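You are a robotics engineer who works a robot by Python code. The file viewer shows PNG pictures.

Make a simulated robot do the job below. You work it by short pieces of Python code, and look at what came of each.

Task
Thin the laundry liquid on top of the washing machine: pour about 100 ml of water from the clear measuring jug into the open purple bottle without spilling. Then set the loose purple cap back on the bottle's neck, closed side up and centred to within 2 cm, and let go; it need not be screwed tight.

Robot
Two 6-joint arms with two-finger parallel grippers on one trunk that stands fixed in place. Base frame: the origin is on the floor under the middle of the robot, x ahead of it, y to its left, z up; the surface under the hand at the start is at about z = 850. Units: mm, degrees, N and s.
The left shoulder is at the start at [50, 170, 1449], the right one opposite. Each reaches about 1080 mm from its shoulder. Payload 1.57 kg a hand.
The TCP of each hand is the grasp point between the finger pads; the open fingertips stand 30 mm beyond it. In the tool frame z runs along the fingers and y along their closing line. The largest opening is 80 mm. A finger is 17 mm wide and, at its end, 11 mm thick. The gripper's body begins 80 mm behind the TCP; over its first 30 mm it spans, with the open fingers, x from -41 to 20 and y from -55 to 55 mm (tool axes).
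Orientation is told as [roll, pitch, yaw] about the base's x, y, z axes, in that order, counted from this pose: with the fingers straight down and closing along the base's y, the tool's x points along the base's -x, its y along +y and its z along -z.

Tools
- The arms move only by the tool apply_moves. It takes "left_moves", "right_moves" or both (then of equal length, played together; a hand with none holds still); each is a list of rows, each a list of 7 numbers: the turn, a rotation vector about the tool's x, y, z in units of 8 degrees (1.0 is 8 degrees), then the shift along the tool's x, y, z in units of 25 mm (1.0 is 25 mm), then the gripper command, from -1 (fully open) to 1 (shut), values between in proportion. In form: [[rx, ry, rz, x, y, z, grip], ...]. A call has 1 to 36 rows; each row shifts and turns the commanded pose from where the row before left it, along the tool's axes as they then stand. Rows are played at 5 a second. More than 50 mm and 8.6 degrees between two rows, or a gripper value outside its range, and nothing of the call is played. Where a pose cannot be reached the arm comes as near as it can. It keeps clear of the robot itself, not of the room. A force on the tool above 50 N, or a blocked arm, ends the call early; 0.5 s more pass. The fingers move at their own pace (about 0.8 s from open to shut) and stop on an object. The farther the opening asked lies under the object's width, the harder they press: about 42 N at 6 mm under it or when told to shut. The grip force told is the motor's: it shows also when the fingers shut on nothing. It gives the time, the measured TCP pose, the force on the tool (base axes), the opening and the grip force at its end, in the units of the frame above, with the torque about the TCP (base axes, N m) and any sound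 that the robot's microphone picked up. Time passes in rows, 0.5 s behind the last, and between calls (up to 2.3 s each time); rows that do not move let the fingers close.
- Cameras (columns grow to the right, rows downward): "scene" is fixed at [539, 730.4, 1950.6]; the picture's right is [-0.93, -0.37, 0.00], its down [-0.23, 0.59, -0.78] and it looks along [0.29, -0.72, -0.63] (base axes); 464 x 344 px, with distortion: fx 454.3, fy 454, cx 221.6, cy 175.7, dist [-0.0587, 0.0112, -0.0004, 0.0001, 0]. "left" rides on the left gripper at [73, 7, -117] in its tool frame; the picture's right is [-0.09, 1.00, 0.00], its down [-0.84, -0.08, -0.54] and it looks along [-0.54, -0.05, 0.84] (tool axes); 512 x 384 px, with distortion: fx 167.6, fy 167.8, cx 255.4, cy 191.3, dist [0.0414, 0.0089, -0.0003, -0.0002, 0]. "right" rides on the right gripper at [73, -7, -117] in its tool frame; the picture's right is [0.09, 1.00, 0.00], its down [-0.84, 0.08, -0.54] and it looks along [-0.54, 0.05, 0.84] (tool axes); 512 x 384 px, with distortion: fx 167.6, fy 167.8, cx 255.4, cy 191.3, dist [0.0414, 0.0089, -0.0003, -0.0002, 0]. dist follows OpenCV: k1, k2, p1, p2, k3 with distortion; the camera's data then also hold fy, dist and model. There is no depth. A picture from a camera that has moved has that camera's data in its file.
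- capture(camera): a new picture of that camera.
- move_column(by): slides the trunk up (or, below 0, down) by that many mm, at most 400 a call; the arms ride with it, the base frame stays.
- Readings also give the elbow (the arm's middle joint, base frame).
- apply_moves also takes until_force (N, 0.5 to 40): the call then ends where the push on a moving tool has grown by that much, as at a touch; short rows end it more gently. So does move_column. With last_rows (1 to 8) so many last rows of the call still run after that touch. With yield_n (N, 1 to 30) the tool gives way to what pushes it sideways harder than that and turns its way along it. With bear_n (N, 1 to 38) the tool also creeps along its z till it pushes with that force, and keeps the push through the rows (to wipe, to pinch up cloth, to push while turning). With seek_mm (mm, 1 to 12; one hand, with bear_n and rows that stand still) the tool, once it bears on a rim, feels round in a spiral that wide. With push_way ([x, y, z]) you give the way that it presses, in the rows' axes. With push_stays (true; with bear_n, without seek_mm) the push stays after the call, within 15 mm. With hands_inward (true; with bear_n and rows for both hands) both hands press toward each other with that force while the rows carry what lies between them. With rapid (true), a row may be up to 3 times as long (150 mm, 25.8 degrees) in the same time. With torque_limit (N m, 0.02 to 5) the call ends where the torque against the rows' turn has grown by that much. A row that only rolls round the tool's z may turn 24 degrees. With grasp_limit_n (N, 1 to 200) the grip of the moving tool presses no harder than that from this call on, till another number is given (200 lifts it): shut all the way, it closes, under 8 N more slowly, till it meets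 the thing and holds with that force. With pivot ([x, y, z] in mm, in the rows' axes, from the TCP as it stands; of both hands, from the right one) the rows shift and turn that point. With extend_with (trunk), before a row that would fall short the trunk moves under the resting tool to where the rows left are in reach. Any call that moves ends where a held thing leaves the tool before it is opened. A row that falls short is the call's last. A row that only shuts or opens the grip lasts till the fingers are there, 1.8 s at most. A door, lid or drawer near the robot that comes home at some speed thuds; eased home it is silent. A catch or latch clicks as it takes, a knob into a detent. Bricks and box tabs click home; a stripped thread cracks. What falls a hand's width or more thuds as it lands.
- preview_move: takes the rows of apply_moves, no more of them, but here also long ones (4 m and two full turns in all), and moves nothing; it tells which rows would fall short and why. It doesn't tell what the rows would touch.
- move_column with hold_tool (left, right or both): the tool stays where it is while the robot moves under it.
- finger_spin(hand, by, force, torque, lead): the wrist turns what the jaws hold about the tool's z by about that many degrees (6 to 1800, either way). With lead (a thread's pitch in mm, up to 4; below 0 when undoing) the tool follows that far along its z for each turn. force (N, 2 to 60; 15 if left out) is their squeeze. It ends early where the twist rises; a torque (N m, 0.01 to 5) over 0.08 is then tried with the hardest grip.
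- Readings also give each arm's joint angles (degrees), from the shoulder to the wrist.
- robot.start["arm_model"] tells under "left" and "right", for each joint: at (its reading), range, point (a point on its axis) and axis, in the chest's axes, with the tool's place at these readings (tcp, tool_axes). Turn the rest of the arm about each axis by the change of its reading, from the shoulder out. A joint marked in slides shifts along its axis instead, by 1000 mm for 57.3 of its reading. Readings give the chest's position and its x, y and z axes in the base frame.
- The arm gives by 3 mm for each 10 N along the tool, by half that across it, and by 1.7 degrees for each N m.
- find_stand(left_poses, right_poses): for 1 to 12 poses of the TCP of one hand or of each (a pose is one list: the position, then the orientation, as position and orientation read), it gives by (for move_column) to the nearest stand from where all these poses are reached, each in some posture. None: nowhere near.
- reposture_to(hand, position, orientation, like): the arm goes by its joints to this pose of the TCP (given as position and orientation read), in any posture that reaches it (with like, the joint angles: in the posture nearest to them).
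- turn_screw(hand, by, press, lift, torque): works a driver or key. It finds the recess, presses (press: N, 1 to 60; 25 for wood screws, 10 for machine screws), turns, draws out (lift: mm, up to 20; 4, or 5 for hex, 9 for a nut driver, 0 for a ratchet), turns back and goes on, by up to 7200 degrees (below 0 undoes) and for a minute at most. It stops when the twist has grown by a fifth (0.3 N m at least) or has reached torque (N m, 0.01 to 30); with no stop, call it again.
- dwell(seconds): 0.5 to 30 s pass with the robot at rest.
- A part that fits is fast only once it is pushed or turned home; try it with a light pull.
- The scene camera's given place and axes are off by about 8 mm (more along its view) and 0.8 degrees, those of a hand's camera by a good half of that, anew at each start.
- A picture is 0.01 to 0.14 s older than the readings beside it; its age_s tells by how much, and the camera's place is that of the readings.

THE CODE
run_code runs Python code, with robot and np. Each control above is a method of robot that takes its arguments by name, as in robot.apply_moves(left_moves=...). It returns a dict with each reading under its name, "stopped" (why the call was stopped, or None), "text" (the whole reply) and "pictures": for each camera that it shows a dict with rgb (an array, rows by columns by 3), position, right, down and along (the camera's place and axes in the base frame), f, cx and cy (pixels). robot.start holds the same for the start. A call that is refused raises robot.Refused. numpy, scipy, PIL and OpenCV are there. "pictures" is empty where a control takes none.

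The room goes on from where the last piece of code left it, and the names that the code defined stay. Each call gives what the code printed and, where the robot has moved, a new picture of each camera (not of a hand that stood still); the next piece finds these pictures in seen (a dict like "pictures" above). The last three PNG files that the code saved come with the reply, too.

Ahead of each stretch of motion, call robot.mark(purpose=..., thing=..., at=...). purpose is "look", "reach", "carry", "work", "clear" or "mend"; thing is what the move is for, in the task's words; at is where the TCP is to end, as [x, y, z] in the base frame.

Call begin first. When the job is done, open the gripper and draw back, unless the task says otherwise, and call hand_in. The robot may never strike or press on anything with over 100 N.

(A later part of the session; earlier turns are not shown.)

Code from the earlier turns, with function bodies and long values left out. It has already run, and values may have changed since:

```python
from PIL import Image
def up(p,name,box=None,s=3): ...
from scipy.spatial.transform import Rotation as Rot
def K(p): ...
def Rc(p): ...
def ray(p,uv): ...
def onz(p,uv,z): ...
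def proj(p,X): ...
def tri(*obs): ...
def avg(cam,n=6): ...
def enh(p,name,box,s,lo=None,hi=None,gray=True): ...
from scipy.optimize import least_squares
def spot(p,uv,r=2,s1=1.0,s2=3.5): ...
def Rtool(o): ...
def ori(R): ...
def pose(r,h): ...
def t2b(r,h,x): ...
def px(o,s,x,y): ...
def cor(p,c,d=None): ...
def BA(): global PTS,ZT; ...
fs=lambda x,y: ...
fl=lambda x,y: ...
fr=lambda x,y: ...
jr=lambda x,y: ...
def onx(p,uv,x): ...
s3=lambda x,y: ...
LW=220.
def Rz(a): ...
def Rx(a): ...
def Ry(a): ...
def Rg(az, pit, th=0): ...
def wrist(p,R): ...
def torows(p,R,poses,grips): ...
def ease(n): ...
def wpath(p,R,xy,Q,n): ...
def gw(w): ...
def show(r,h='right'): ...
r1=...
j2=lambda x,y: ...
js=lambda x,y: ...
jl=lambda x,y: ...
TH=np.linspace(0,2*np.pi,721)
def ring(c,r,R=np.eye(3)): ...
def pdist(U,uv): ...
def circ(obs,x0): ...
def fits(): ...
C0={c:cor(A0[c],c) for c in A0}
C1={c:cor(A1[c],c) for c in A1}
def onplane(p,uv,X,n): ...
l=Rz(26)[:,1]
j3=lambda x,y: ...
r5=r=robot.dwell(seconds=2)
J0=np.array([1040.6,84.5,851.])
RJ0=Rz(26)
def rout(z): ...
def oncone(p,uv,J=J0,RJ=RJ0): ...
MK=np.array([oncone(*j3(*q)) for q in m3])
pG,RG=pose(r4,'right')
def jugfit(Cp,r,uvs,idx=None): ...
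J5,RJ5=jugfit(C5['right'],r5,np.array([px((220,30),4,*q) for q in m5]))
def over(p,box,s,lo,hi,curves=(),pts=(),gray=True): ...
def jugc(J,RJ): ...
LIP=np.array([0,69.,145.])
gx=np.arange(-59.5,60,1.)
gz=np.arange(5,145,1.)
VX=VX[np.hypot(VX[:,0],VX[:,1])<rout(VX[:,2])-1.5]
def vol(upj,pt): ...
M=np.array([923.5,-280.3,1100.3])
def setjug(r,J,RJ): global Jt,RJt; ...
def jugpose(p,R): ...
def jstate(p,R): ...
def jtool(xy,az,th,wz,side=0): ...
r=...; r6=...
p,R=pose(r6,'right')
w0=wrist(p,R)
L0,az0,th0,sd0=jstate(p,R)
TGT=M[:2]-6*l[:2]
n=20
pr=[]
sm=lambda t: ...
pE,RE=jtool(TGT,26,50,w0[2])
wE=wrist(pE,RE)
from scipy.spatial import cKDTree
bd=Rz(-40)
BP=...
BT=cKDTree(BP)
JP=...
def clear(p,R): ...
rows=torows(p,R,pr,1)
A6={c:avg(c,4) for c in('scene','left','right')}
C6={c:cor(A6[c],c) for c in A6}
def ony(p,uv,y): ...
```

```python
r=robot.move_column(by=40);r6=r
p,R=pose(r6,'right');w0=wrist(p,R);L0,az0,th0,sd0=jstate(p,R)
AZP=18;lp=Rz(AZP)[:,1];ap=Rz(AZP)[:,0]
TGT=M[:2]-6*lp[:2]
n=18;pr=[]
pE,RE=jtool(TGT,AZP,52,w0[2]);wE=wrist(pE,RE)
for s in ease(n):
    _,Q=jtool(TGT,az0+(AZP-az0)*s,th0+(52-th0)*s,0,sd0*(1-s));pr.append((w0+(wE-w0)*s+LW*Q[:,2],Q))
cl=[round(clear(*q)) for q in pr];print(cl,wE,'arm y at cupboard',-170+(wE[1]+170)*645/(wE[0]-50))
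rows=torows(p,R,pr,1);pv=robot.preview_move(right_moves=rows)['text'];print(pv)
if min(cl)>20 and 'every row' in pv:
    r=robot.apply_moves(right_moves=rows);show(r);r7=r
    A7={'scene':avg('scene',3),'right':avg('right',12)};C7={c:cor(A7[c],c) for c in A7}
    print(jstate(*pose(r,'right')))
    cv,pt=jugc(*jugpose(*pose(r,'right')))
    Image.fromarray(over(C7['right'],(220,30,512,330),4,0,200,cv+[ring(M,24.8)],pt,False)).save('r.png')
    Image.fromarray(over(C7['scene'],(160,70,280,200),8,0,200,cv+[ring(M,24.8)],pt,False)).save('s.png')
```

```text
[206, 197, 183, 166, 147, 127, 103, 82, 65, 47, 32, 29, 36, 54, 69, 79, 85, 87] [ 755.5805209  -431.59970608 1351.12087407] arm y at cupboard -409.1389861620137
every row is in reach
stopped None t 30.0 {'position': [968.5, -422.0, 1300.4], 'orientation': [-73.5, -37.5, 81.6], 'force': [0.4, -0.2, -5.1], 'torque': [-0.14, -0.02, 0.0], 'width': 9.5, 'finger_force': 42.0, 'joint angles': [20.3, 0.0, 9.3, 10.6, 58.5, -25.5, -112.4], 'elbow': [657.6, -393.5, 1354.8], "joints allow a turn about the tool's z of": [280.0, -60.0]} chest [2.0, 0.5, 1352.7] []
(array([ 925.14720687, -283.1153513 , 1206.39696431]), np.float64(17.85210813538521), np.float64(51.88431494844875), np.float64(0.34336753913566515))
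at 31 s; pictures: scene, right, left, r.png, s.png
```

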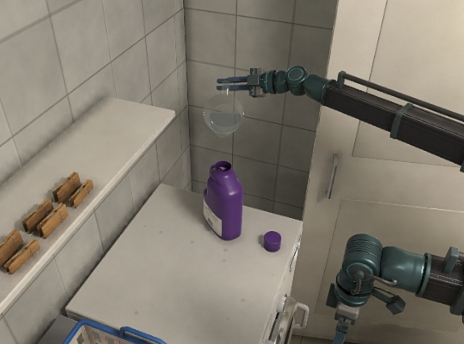

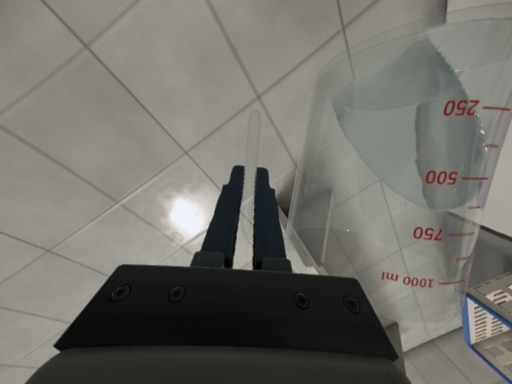

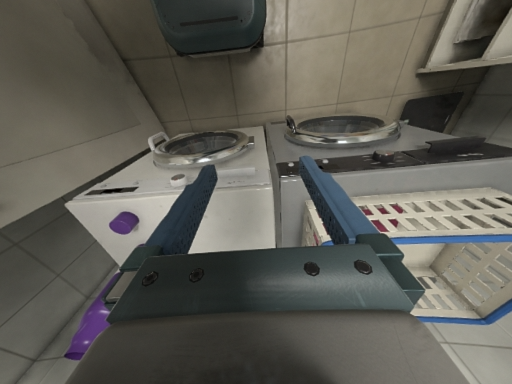

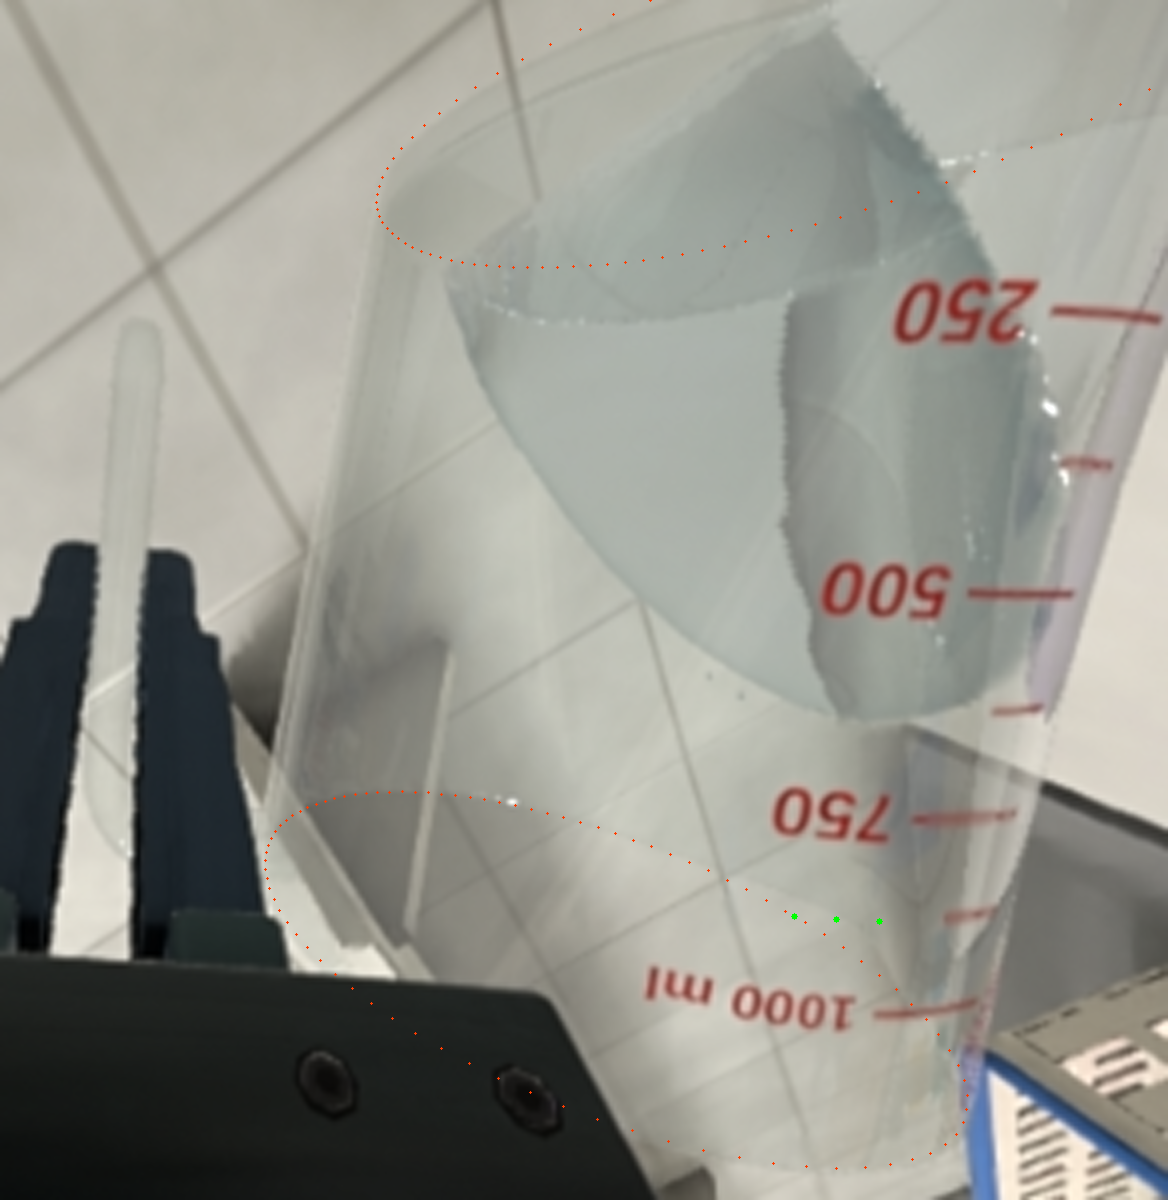

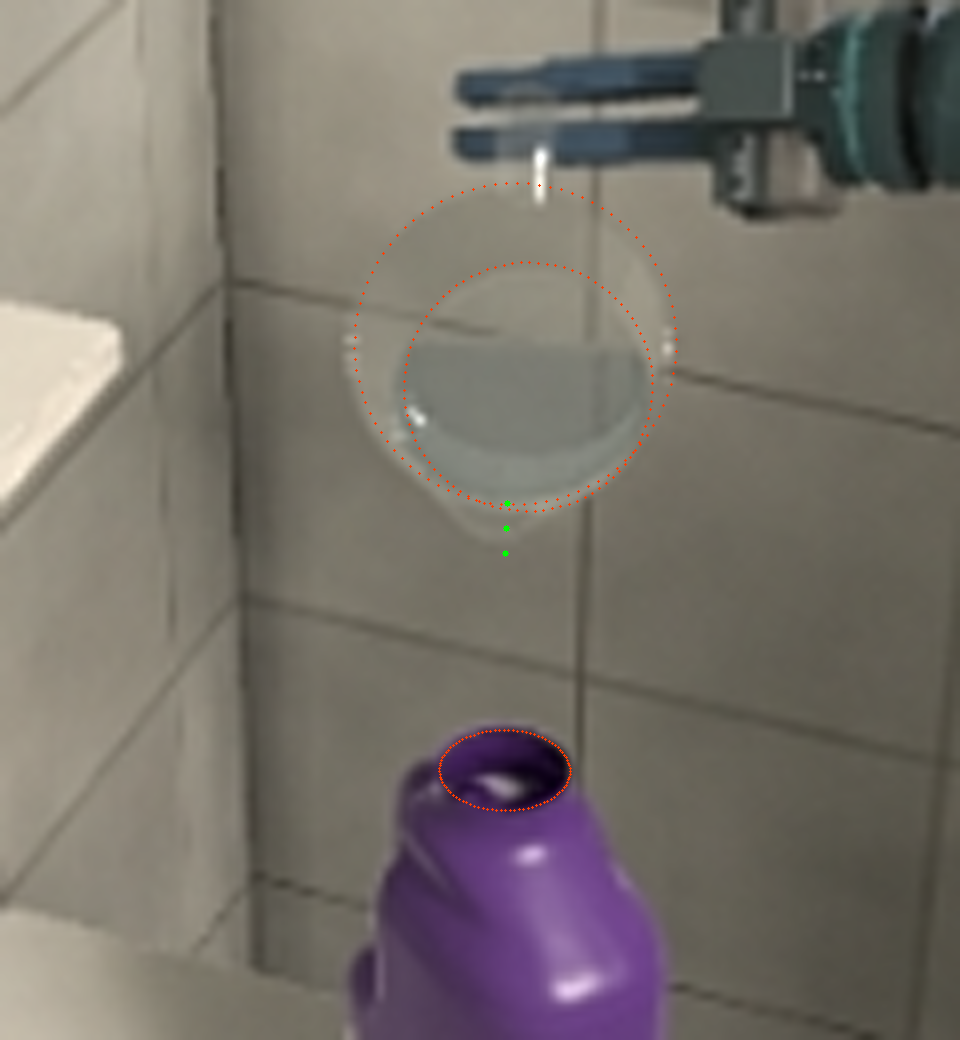

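```python
m7=[(1051,311),(968,593),(912,819),(874,1014),(898,311),(823,588),(775,810),(650,983)]
J7,RJ7=jugfit(C7['right'],r7,np.array([px((220,30),4,*q) for q in m7]))
setjug(r7,J7,RJ7);print(jstate(*pose(r7,'right')),(proj(C7['scene'],J7+RJ7@[0,70,145])+.5-[160,70])*8)
r=robot.move_column(by=-73);show(r)
r8=r=robot.dwell(seconds=4);show(r);print(jstate(*pose(r,'right')))
def look(r,n=10):
    A={'scene':avg('scene',3),'right':avg('right',n)};C={c:cor(A[c],c) for c in A}
    J,RJ=jugpose(*pose(r,'right'));pt=[J+RJ@[0,70,145]]
    Image.fromarray(over(C['right'],(280,20,512,350),4,0,220,[ring(M,24.8)],pt,False)).save('r.png')
    Image.fromarray(over(C['scene'],(180,90,270,200),10,0,200,[ring(M,24.8)],pt,False)).save('s.png')
    return C
C8=look(r8)
```

```text
fit [-0.37 -0.5  -1.16 -0.91 -1.56  1.2 ] 1.13
(array([ 925.22164277, -281.3182371 , 1206.04927655]), np.float64(17.27129618864931), np.float64(51.58597338023122), np.float64(0.86683227964056)) [[503.90872898 540.4008888 ]]
stopped None t 32.5 {'position': [967.2, -422.3, 1227.6], 'orientation': [-73.4, -37.6, 81.5], 'force': [1.0, -0.4, -3.0], 'torque': [-0.02, -0.01, 0.0], 'width': 9.5, 'finger_force': 42.1, 'joint angles': [20.3, 0.0, 9.3, 10.6, 58.3, -25.4, -112.1], 'elbow': [656.8, -394.4, 1281.4]} chest [2.9, -1.4, 1278.7] []
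stopped None t 36.9 {'position': [966.9, -422.4, 1227.4], 'orientation': [-73.2, -37.8, 81.3], 'force': [0.8, -1.6, -1.1], 'mean force': [1.07, -2.23, -0.57], 'torque': [0.21, -0.04, -0.11], 'width': 9.5, 'finger_force': 41.9, 'joint angles': [20.3, 0.0, 9.3, 10.6, 58.2, -25.4, -111.8], 'elbow': [657.5, -396.0, 1279.0]} chest [2.7, -1.7, 1278.7] []
(array([ 923.59719019, -281.08612756, 1134.01001257]), np.float64(17.14917037633582), np.float64(51.21194046263806), np.float64(0.783291536087168))
at 37 s; pictures: scene, right, left, r.png, s.png
```

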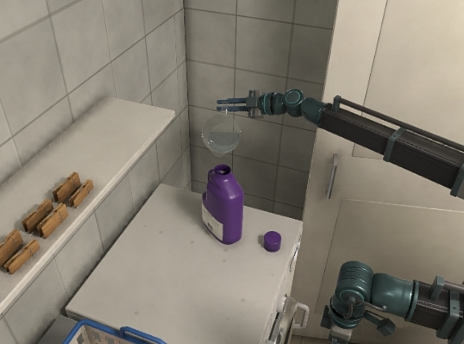

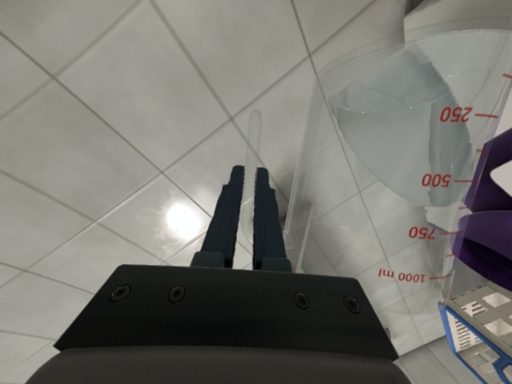

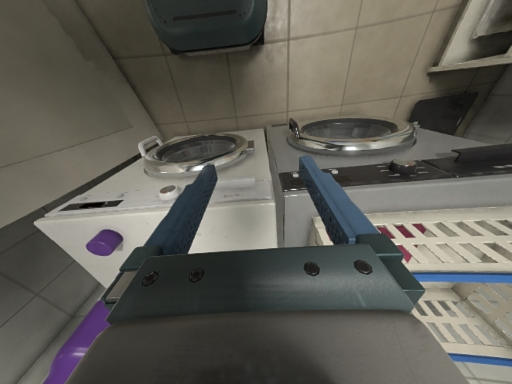

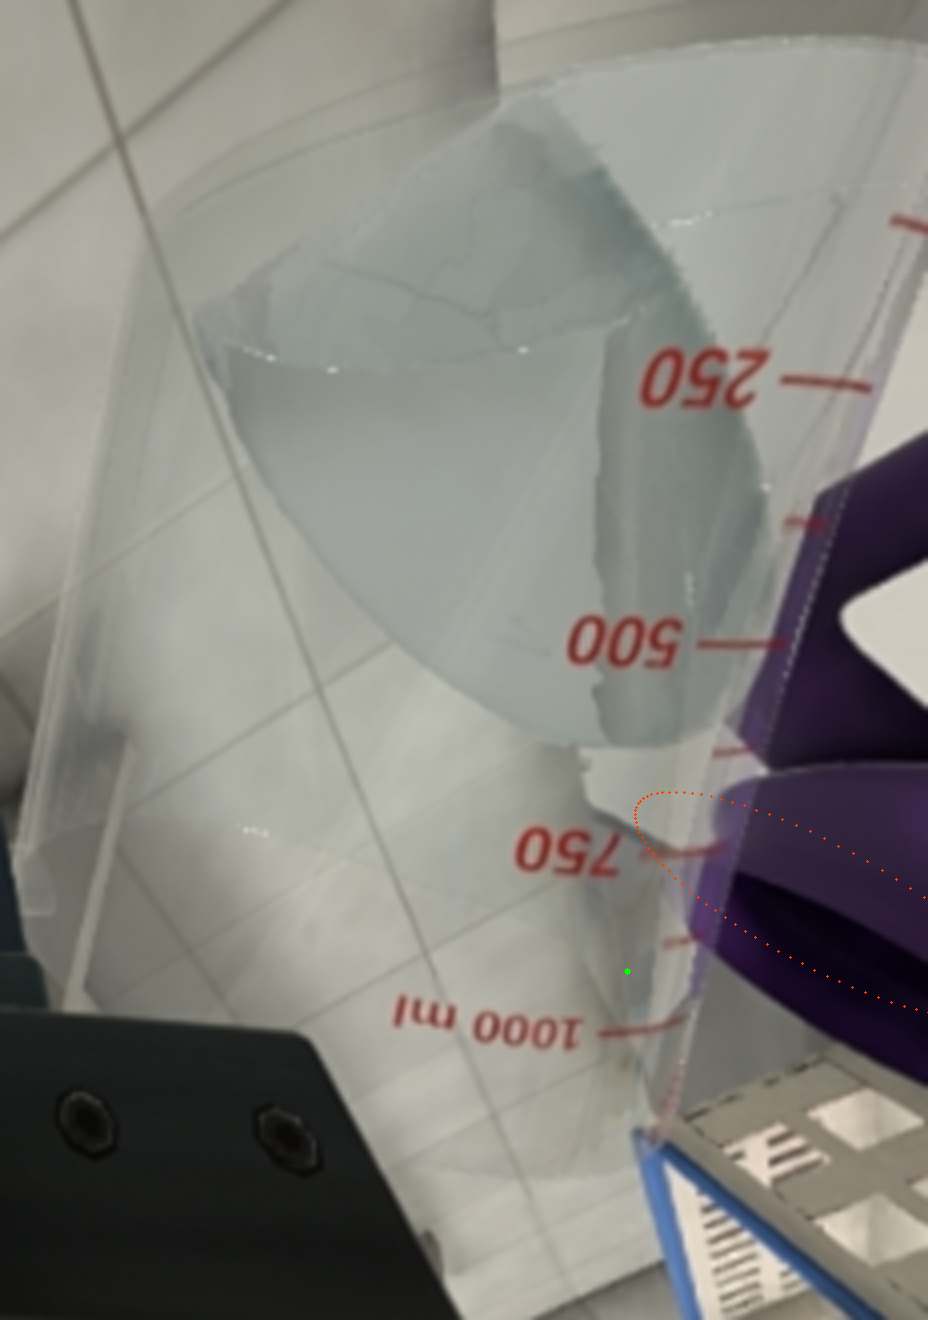

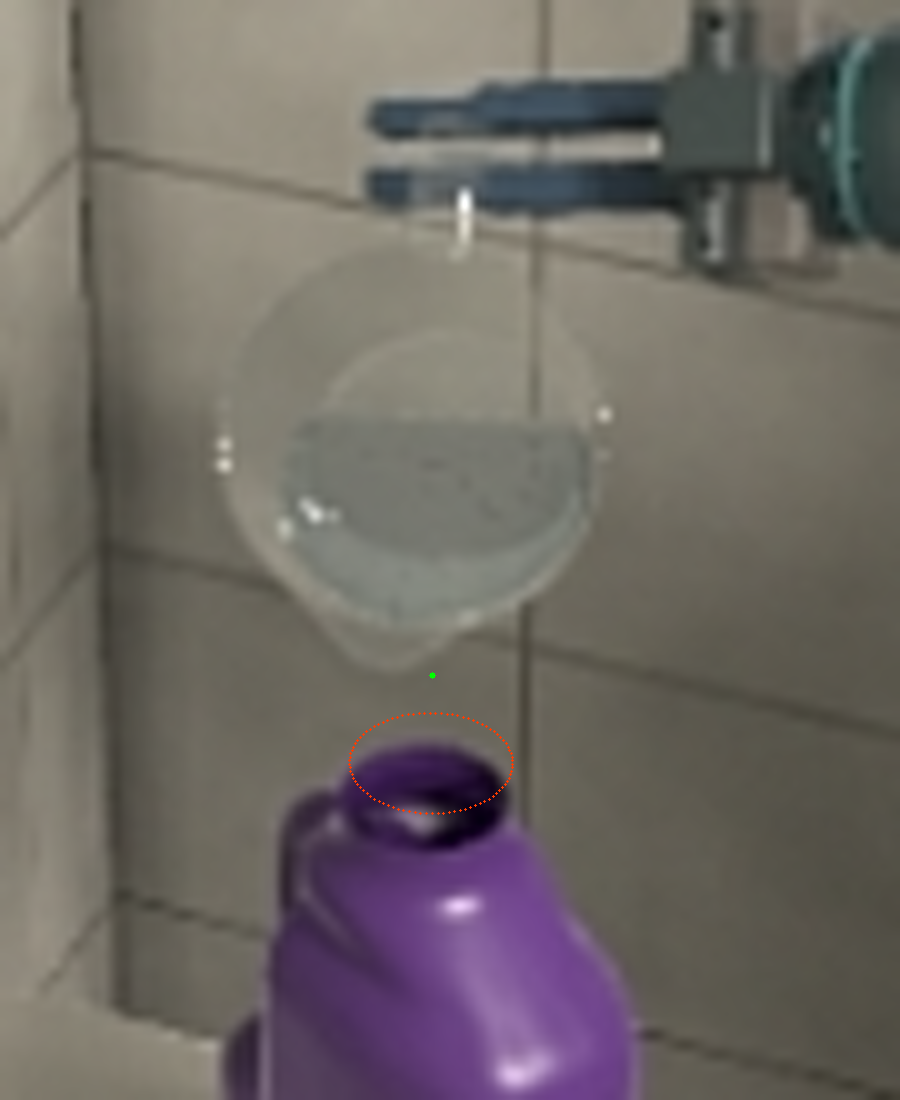

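```python
m8=[(780,379),(697,643),(638,856),(599,1034),(644,379),(570,653),(518,850),(397,1010)]
def jugfit(Cp,r,uvs,idx=None,extra=(),sr=4,st=2):
    p,R=pose(r,'right');hb=RJ0.T@(pG-J0);Rt=RG.T@RJ0;M=MK if idx is None else MK[idx]
    def mk(x):
        RJ=R@Rt@Rot.from_rotvec(np.radians(x[:3])).as_matrix(); return p-RJ@(hb-x[3:]),RJ
    def res(x):
        J,RJ=mk(x); return np.r_[(proj(Cp,J+M@RJ.T)-uvs).ravel()/.7,np.ravel([(proj(c,J+RJ@X)[0]-uv)/.5 for c,uv,X in extra]),x[:3]/sr,(x[3:]-[0,-1.5,0])/st]
    s=least_squares(res,np.zeros(6));print('fit',s.x.round(2),np.abs(s.fun[:-6]).max().round(2));return mk(s.x)
J8,RJ8=jugfit(C8['right'],r8,np.array([px((280,20),4,*q) for q in m8]),extra=[(C8['scene'],px((180,90),10,388,671),np.array([0,70.5,145]))])
print('lip',J8+RJ8@LIP,'corner',J8+RJ8@[0,50,0],RJ8.round(3))
s8=lambda x,y:(C8['scene'],px((180,90),10,x,y)); h8=lambda x,y:(C8['right'],px((280,20),4,x,y))
print('mouth',circ([s8(*q) for q in[(425,742),(480,757),(508,797),(485,833),(428,848),(365,830),(341,792),(370,755)]]+[h8(*q) for q in[(740,870),(830,905),(925,958),(720,955),(820,1030),(925,1085)]],[921,-265,1100,24]))
for q in[(820,495),(770,768),(840,610),(925,435)]: print(q,tri(h8(*q),s8(305,800)),tri(h8(*q),s8(300,830)))
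L8=cor(avg('left',4),'left')
up(C8['scene'],'s.png',(190,150,290,260),9);up(C7['scene'],'l.png',(190,150,290,260),9)
up(C8['right'],'r.png',(400,100,512,300),6)
```

```text
fit [-1.26  2.09 -4.8  -0.42 -2.87  2.12] 3.35
lip [ 937.07647897 -279.08118423 1133.52649612] corner [ 967.67485976 -401.34518216 1059.35605793] [[ 0.974 -0.11  -0.197]
 [ 0.222  0.606  0.764]
 [ 0.035 -0.788  0.615]]
mouth (array([ 916.9, -262.1, 1102.6,   25.7]), array([ 0.2, -0.2, -0.7, -0.4, -0.2, -0.1,  0.3,  0.3, -0.2,  0.1,  0.2,
       -0.7,  0.2,  0.6]))
(820, 495) (array([ 976.4, -320.1, 1034.8]), [7.1, 7.1]) (array([ 978. , -314.7, 1027.9]), [4.6, 4.6])
(770, 768) (array([ 955.5, -274. , 1073.9]), [8.7, 8.7]) (array([ 956.4, -267.5, 1068.4]), [6.3, 6.3])
(840, 610) (array([ 965.6, -301.3, 1049.5]), [10.3, 10.3]) (array([ 966.9, -295.4, 1043.1]), [8.0, 8.0])
(925, 435) (array([ 975.4, -327.8, 1025.8]), [11.9, 11.9]) (array([ 977.1, -322.6, 1018.5]), [9.6, 9.6])
at 37 s; pictures: s.png, l.png, r.png
```

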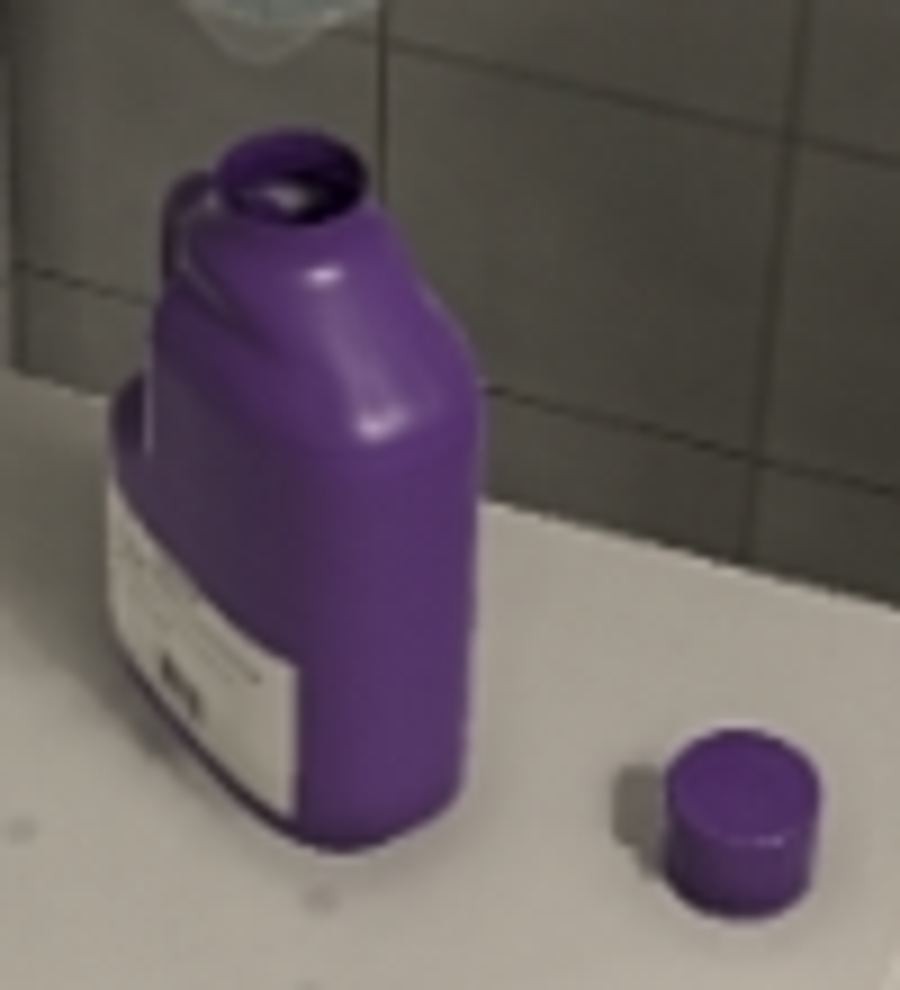

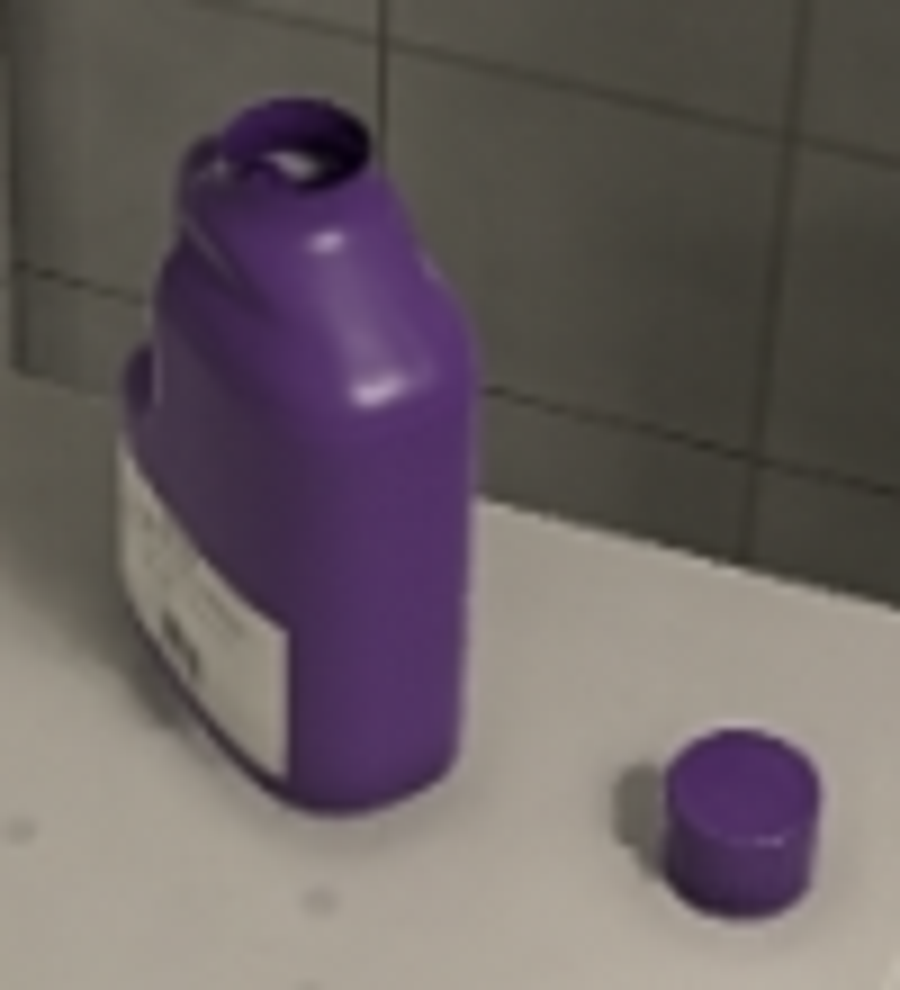

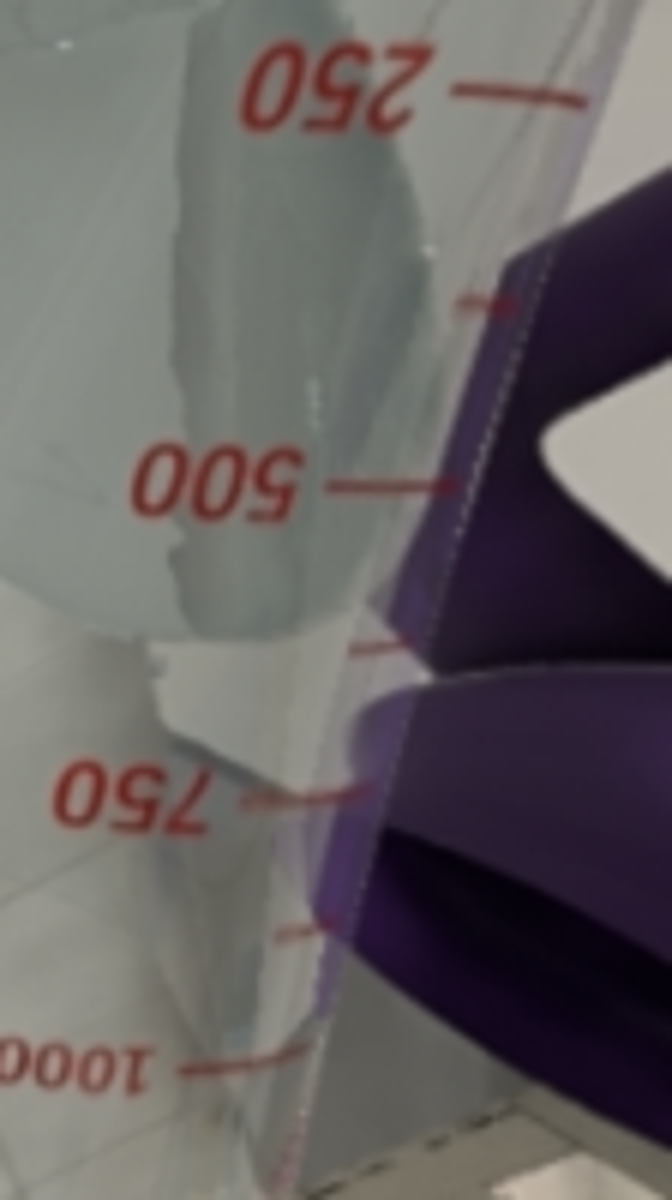

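```python
robot.mark(purpose='mend',thing='clear measuring jug',at=[967,-422,1257])
r=robot.move_column(by=30);show(r)
r9=r=robot.dwell(seconds=3);show(r);print(jstate(*pose(r,'right')))
M=np.array([916.9,-262.1,1102.])
C9=look(r9)
up(C9['scene'],'l.png',(190,130,290,260),9)
```

```text
stopped None t 37.9 {'position': [967.1, -423.2, 1257.3], 'orientation': [-73.3, -37.2, 81.5], 'force': [0.5, -0.4, -4.0], 'torque': [-0.16, 0.0, -0.02], 'width': 9.5, 'finger_force': 41.7, 'joint angles': [20.3, 0.0, 9.3, 10.6, 58.2, -25.5, -112.4], 'elbow': [657.7, -397.5, 1309.9]} chest [2.2, -1.6, 1308.5] []
stopped None t 41.4 {'position': [967.2, -423.3, 1257.8], 'orientation': [-73.4, -37.3, 81.7], 'force': [1.5, -0.4, -3.4], 'mean force': [-0.08, -0.11, -3.99], 'torque': [-0.13, 0.0, -0.04], 'width': 9.4, 'finger_force': 42.4, 'joint angles': [20.3, 0.0, 9.3, 10.6, 58.4, -25.5, -112.6], 'elbow': [657.7, -397.5, 1309.9]} chest [2.1, -1.6, 1308.5] []
(array([ 923.34996417, -283.04792007, 1163.07427981]), np.float64(17.434037798363324), np.float64(51.73068229471938), np.float64(0.7085107095427206))
at 41 s; pictures: scene, right, left, r.png, s.png, l.png
```

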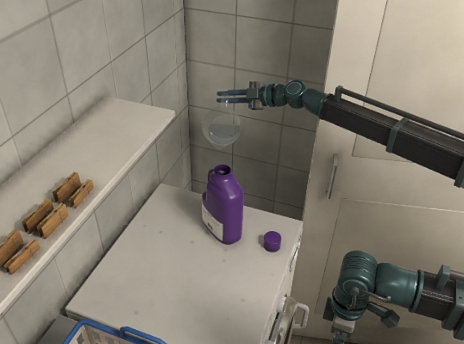

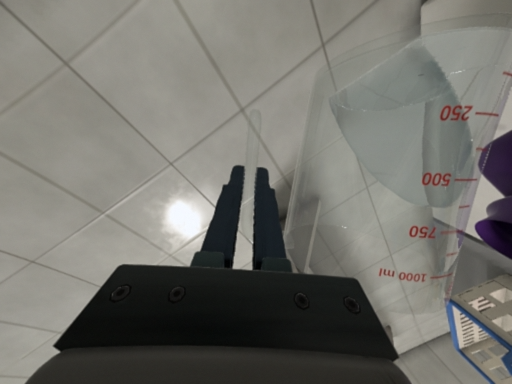

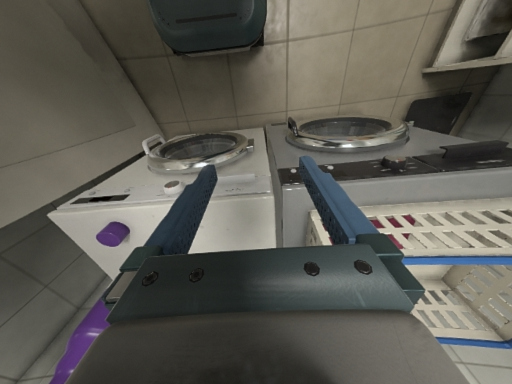

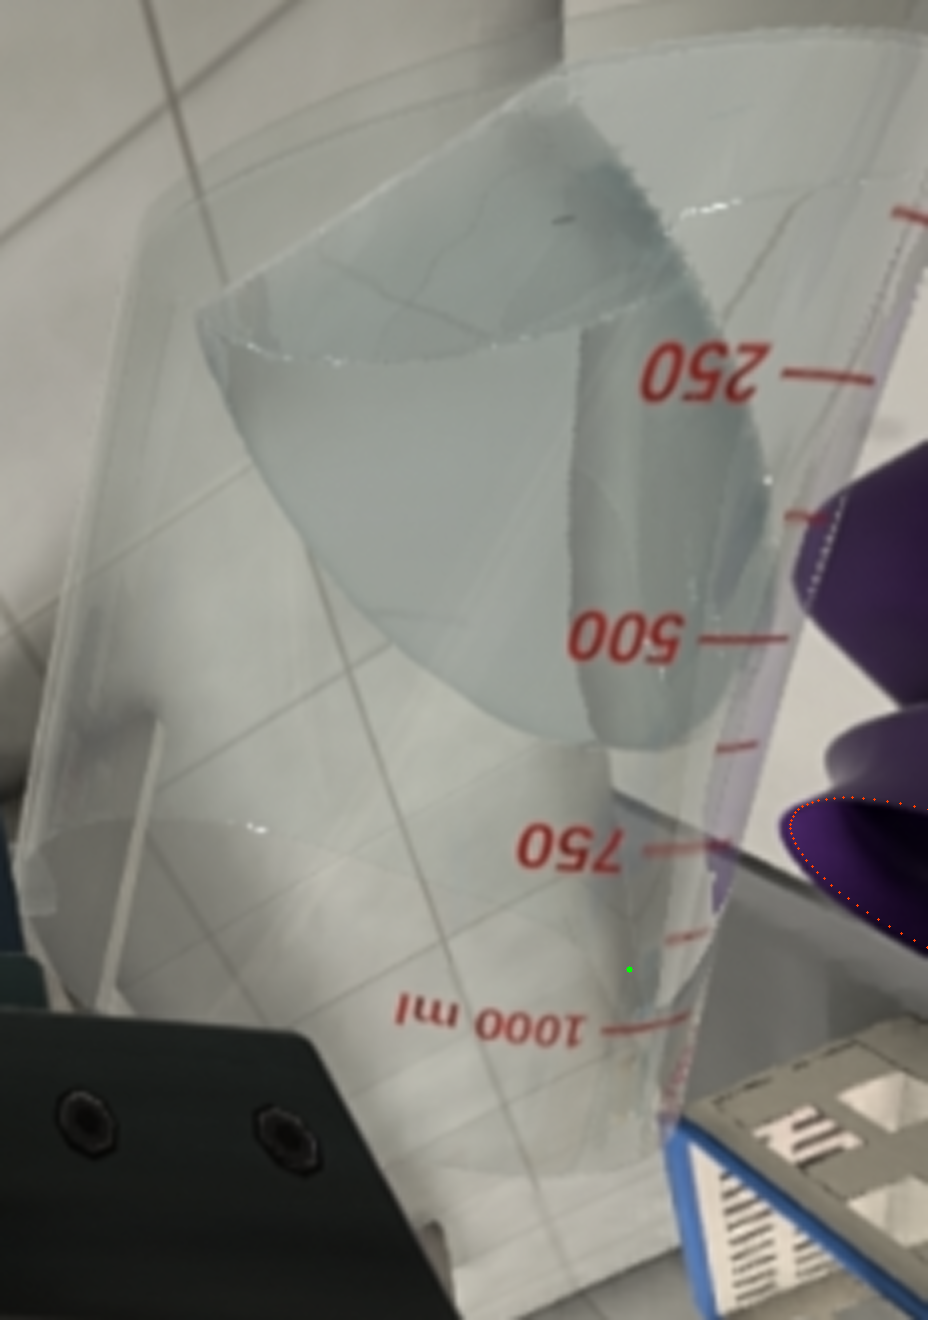

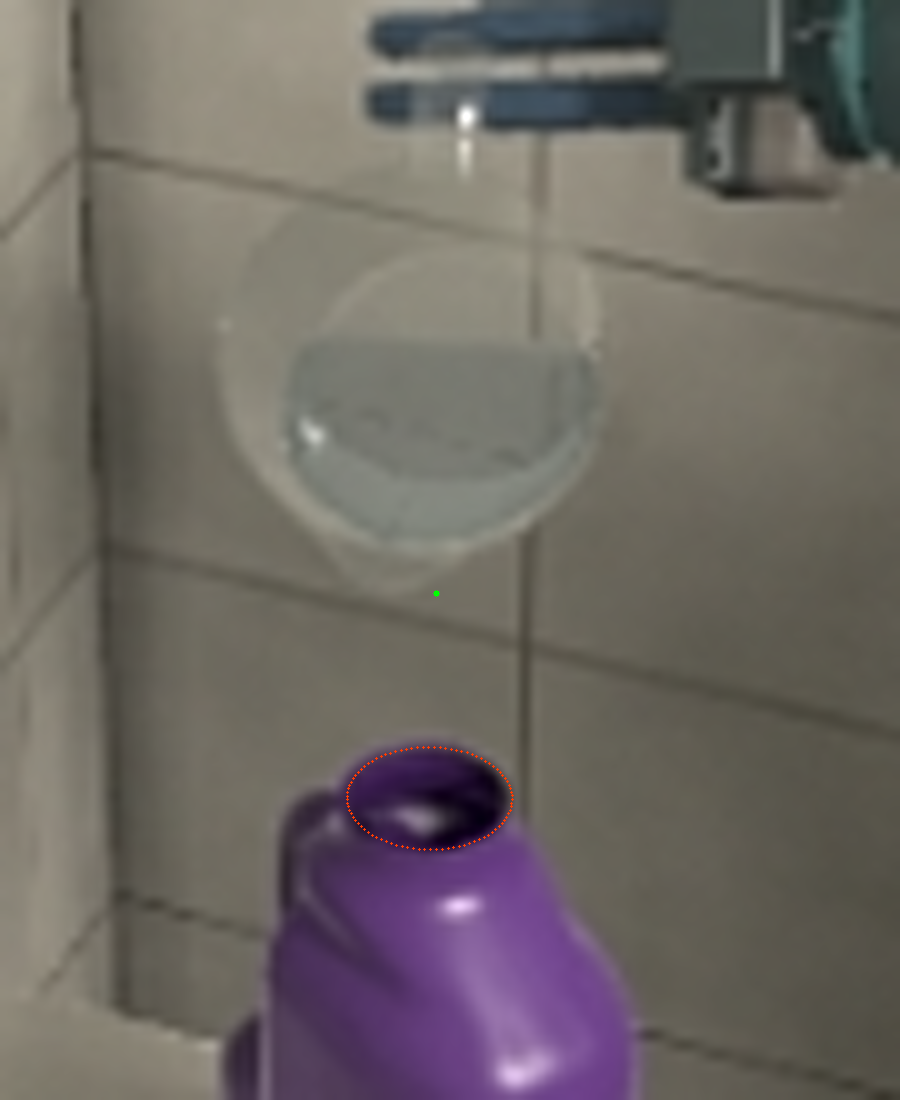

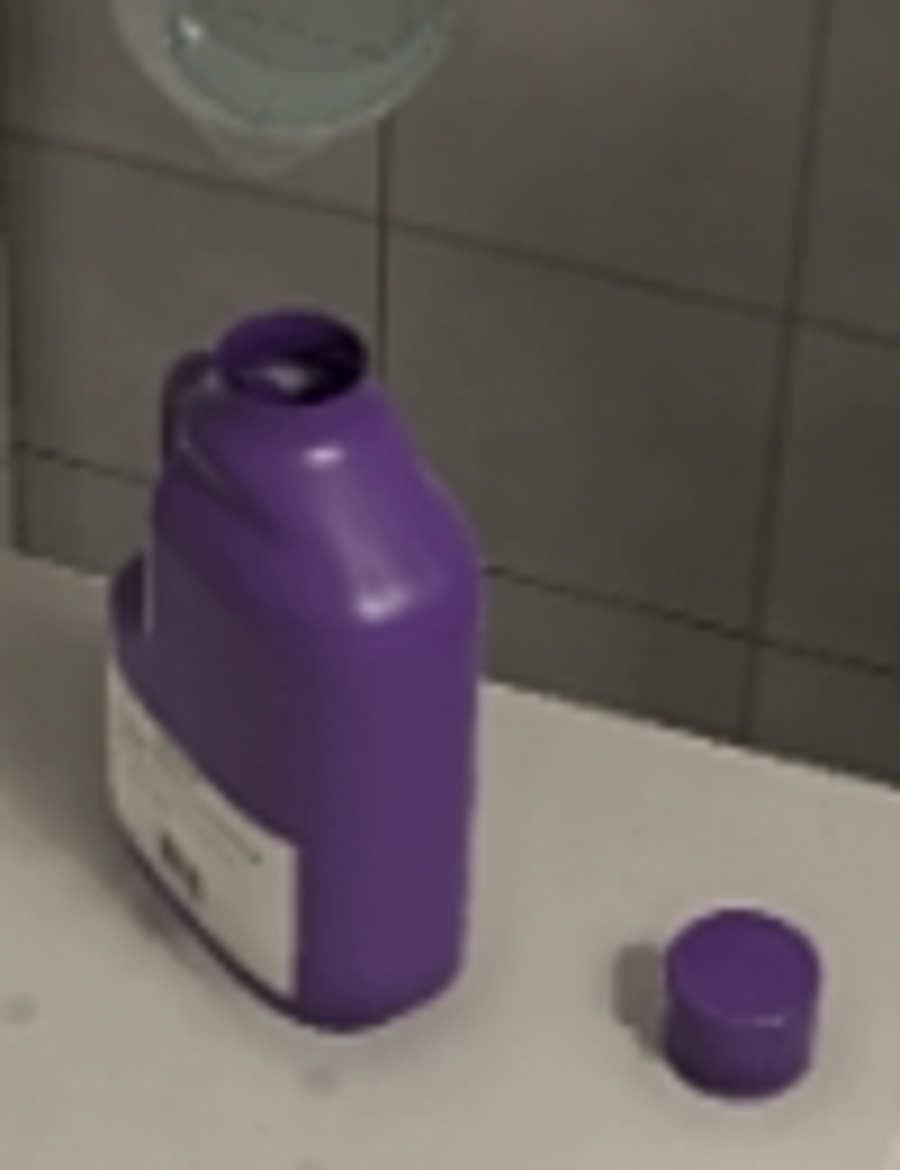

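```python
m9=[(782,372),(699,638),(641,852),(601,1030),(644,372),(572,648),(520,846),(400,1007)]
s9=lambda x,y:(C9['scene'],px((180,90),10,x,y)); h9=lambda x,y:(C9['right'],px((280,20),4,x,y))
J9,RJ9=jugfit(C9['right'],r9,np.array([px((280,20),4,*q) for q in m9]),extra=[(*s9(385,595),np.array([0,70.5,145]))])
setjug(r9,J9,RJ9);print(jstate(*pose(r9,'right')))
mo=circ([s9(*q) for q in[(428,740),(482,755),(511,797),(487,833),(428,849),(365,830),(341,792),(370,753)]]+[h8(*q) for q in[(740,870),(830,905),(925,958),(720,955),(820,1030),(925,1085)]]+[h9(*q) for q in[(779,830),(800,802),(850,797),(925,812),(810,885),(870,928),(925,955)]],[917,-262,1102,25]);print('mouth',mo)
cv,pt=jugc(J9,RJ9)
def level(RJ,V): return np.sort(VX@RJ[2])[int(V*1000)]
def wline(J,RJ,V):
    h=level(RJ,V);u=RJ[2];out=[]
    for t in TH:
        e=np.array([np.cos(t),np.sin(t)]);k=e@u[:2];sl=8.3/145
        z=(h-48.5*k)/(u[2]+sl*k)
        if 4.5<z<145: out.append([*(e*(48.5+sl*z)),z])
    for x in np.arange(-49,49,.5):
        y=(h-4.5*u[2]-x*u[0])/u[1]
        if np.hypot(x,y)<49: out.append([x,y,4.5])
    return J+np.array(out)@RJ.T
Image.fromarray(over(C9['right'],(280,20,512,350),4,60,190,cv+[wline(J9,RJ9,250)],pt,False)).save('r.png')
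Image.fromarray(over(C9['scene'],(190,95,255,180),14,50,170,cv+[wline(J9,RJ9,250)],pt,False)).save('s.png')
M=mo[0][:3].copy();wz=wrist(*pose(r9,'right'))[2]
for sd in(0,2):
    print(sd,[(th,jstate(*jtool(M[:2],14,th,wz,sd))[0][2].round(1)) for th in(52,58,61,66,70,73)])
```

```text
fit [-1.79  2.47 -4.91 -0.56 -2.85  2.56] 3.02
(array([ 937.50886249, -281.37716354, 1161.48758785]), np.float64(12.799785042101902), np.float64(53.10536362963043), np.float64(1.8551628564084197))
mouth (array([ 917.1, -261.3, 1102.7,   26.1]), array([ 0.4,  0.1, -0.4, -0.4, -0.3, -0.4,  0.1,  0.4,  0.1,  0.5,  0.6,
       -1.3, -0.4, -0.1, -0.1, -0.3, -0.1, -0.6,  1.4,  0.9, -0.1]))
0 [(52, np.float64(1156.7)), (58, np.float64(1146.3)), (61, np.float64(1141.7)), (66, np.float64(1135.2)), (70, np.float64(1130.9)), (73, np.float64(1128.2))]
2 [(52, np.float64(1164.0)), (58, np.float64(1153.6)), (61, np.float64(1149.1)), (66, np.float64(1142.5)), (70, np.float64(1138.2)), (73, np.float64(1135.6))]
at 41 s; pictures: r.png, s.png
```

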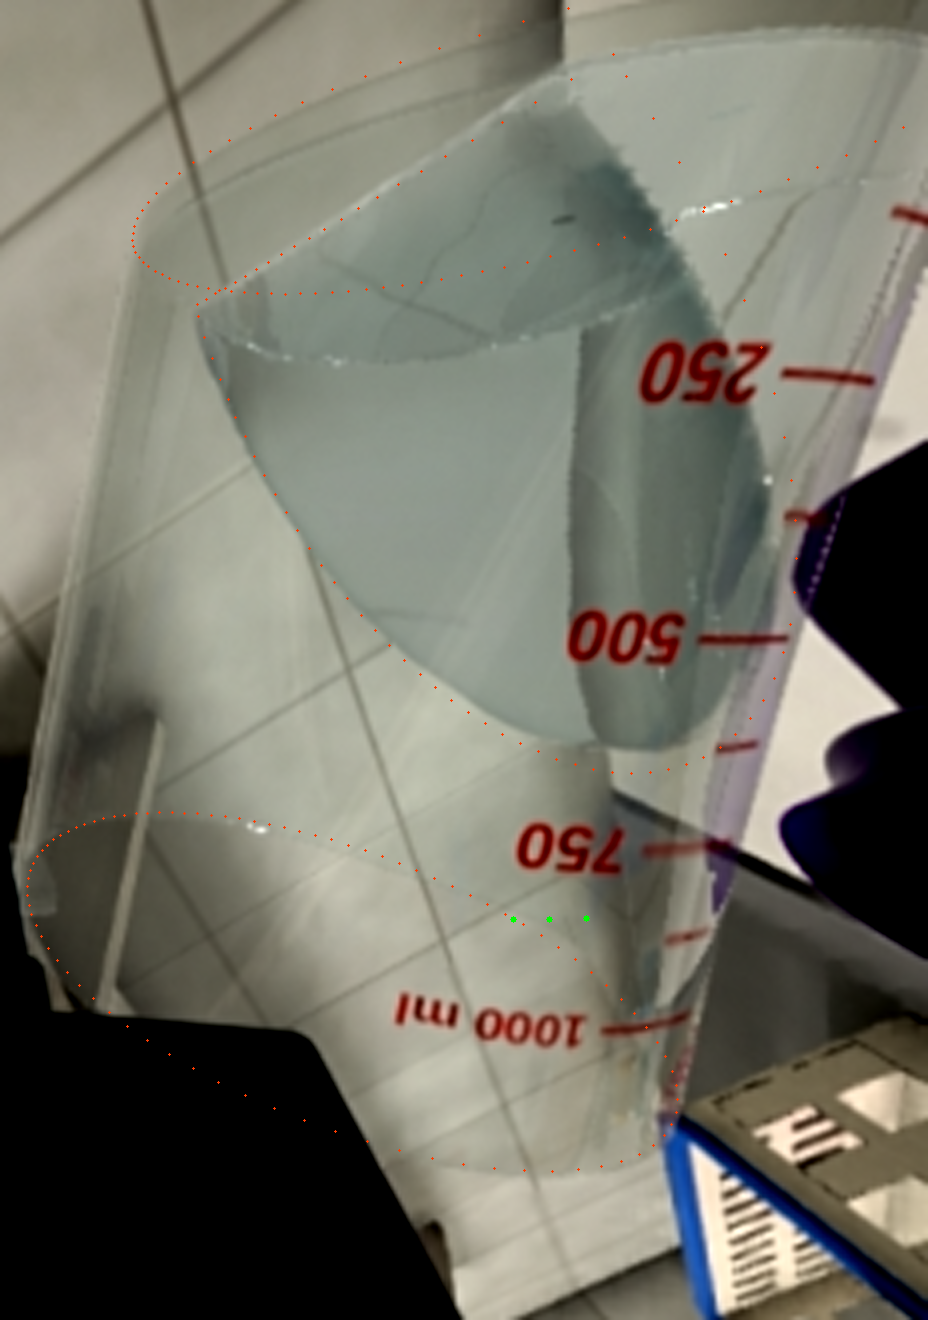

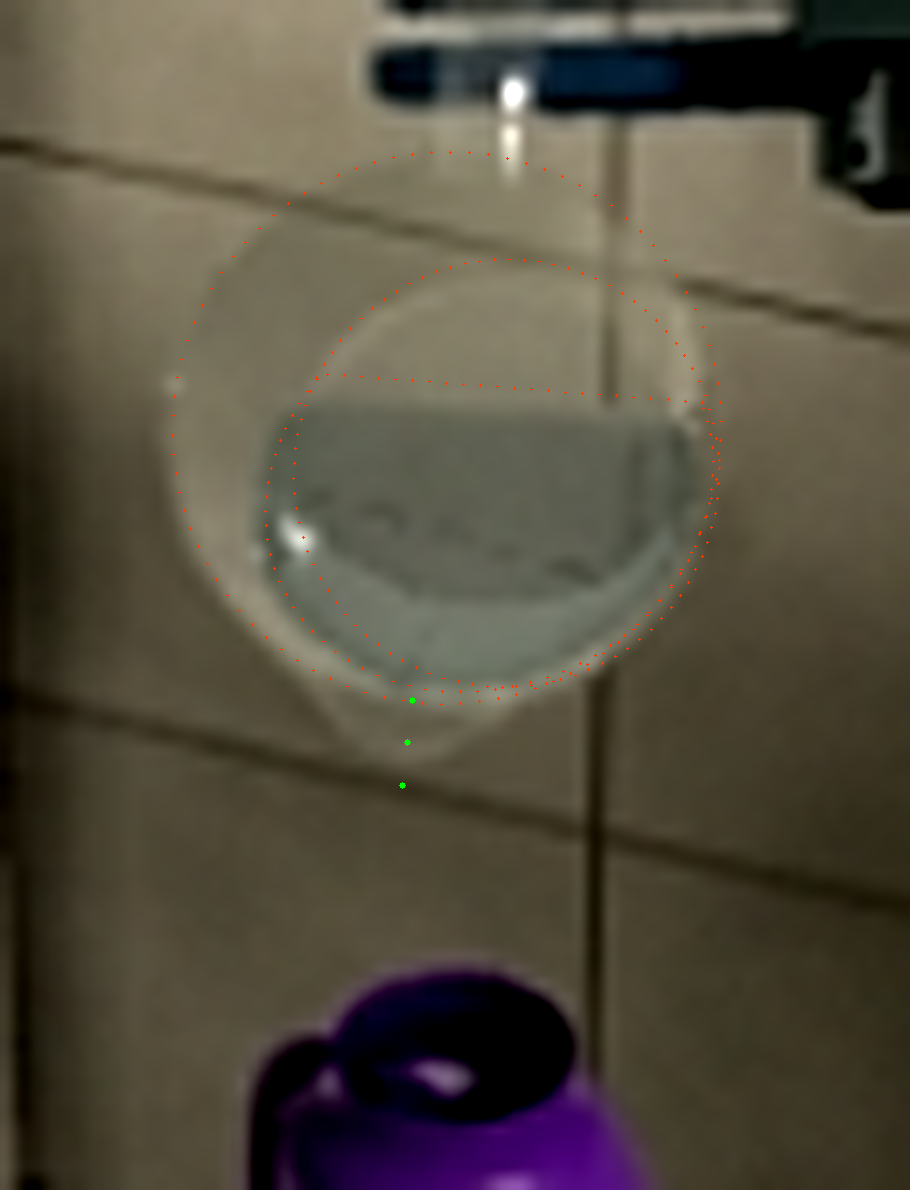

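```python
def wpoly(u,h,dr=0):
    t=np.linspace(-np.pi/2,1.5*np.pi,721);e=np.c_[np.cos(t),np.sin(t)];k=e@u[:2];sl=8.3/145;r0=48.5+dr
    z=(h-r0*k)/(u[2]+sl*k);X=np.c_[e*(r0+sl*z)[:,None],z];ok=np.where(z>4.5)[0];i,j=ok[0],ok[-1]
    f=lambda a,b:a+(b-a)*(4.5-a[2])/(b[2]-a[2])
    if i==0:return X
    A,B=f(X[i-1],X[i]),f(X[j],X[j+1])
    return np.vstack([A,X[i:j+1],np.linspace(B,A,40)])
def wfit(J,RJ,obs,free=True,dr=0):
    def uh(x): return Rot.from_rotvec(np.radians([x[1],0,x[2]])).apply(RJ[2]),x[0]
    def res(x):
        u,h=uh(x);W=J+wpoly(u,h+u@[0,15,45],dr)@RJ.T
        return np.r_[[pdist(proj(p,W),np.array(uv)) for p,uv in obs],x[1:]/(5 if free else .01)]
    s=least_squares(res,[level(RJ,220)-RJ[2]@[0,15,45],0,0],diff_step=None);u,h=uh(s.x)
    return round(((VX-[0,15,45])@u<h).sum()/1000),s.x.round(1),s.fun[:-2].round(1)
w7=[(C7['right'],px((220,30),4,*q)) for q in[(447,275),(470,360),(560,520),(640,605),(760,690),(850,718),(970,705),(1030,665),(1060,480),(1020,330),(940,160),(840,35),(640,140)]]+[(C7['scene'],px((160,70),8,*q)) for q in[(450,342),(600,347)]]
w9=[h9(*q) for q in[(198,320),(245,450),(320,560),(420,670),(530,735),(640,750),(715,715),(770,560),(755,420),(700,290),(620,150),(572,85),(380,195)]]+[(C9['scene'],px((190,95),14,*q)) for q in[(370,405),(630,415)]]
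for fr_ in(True,False):
    print(wfit(J7,RJ7,w7,fr_));print(wfit(J9,RJ9,w9,fr_))
print('upright model volume at 250 mark',(VX[:,2]<36.5).sum()/1000,'1000 mark',(VX[:,2]<121.6).sum()/1000)
```

```text
(254, array([ 3.8, -1.5,  0.2]), array([-1. ,  0.3,  2. ,  1.8,  1.4, -0.6, -4.5, -4.7, -5.5, -4.1, -0.1,
        1.8, -2. , -1.7, -1.7]))
(254, array([ 3.8, -2.1,  1.4]), array([-0.9,  1.5,  1.1,  2.3,  1. , -2.4, -6.1, -5.5, -2.1, -1.9,  0.1,
        1.3, -2.8, -2.6, -2.5]))
(258, array([ 4.3, -0. ,  0. ]), array([-0.2,  0.7,  0.8, -0.6, -2.4, -5.1, -8.4, -6.2, -4.7, -4.3, -2.3,
       -2.5, -0.5, -1.3, -1.2]))
(264, array([ 4.8, -0. ,  0. ]), array([-0.9,  0. , -2. , -2.8, -5.4, -8.7, -8.9, -5.1, -3.2, -5.3, -6.3,
       -3.1, -1.2, -2.5, -1.8]))
upright model volume at 250 mark 248.096 1000 mark 999.42
at 41 s; pictures: none, as the robot has not moved
```

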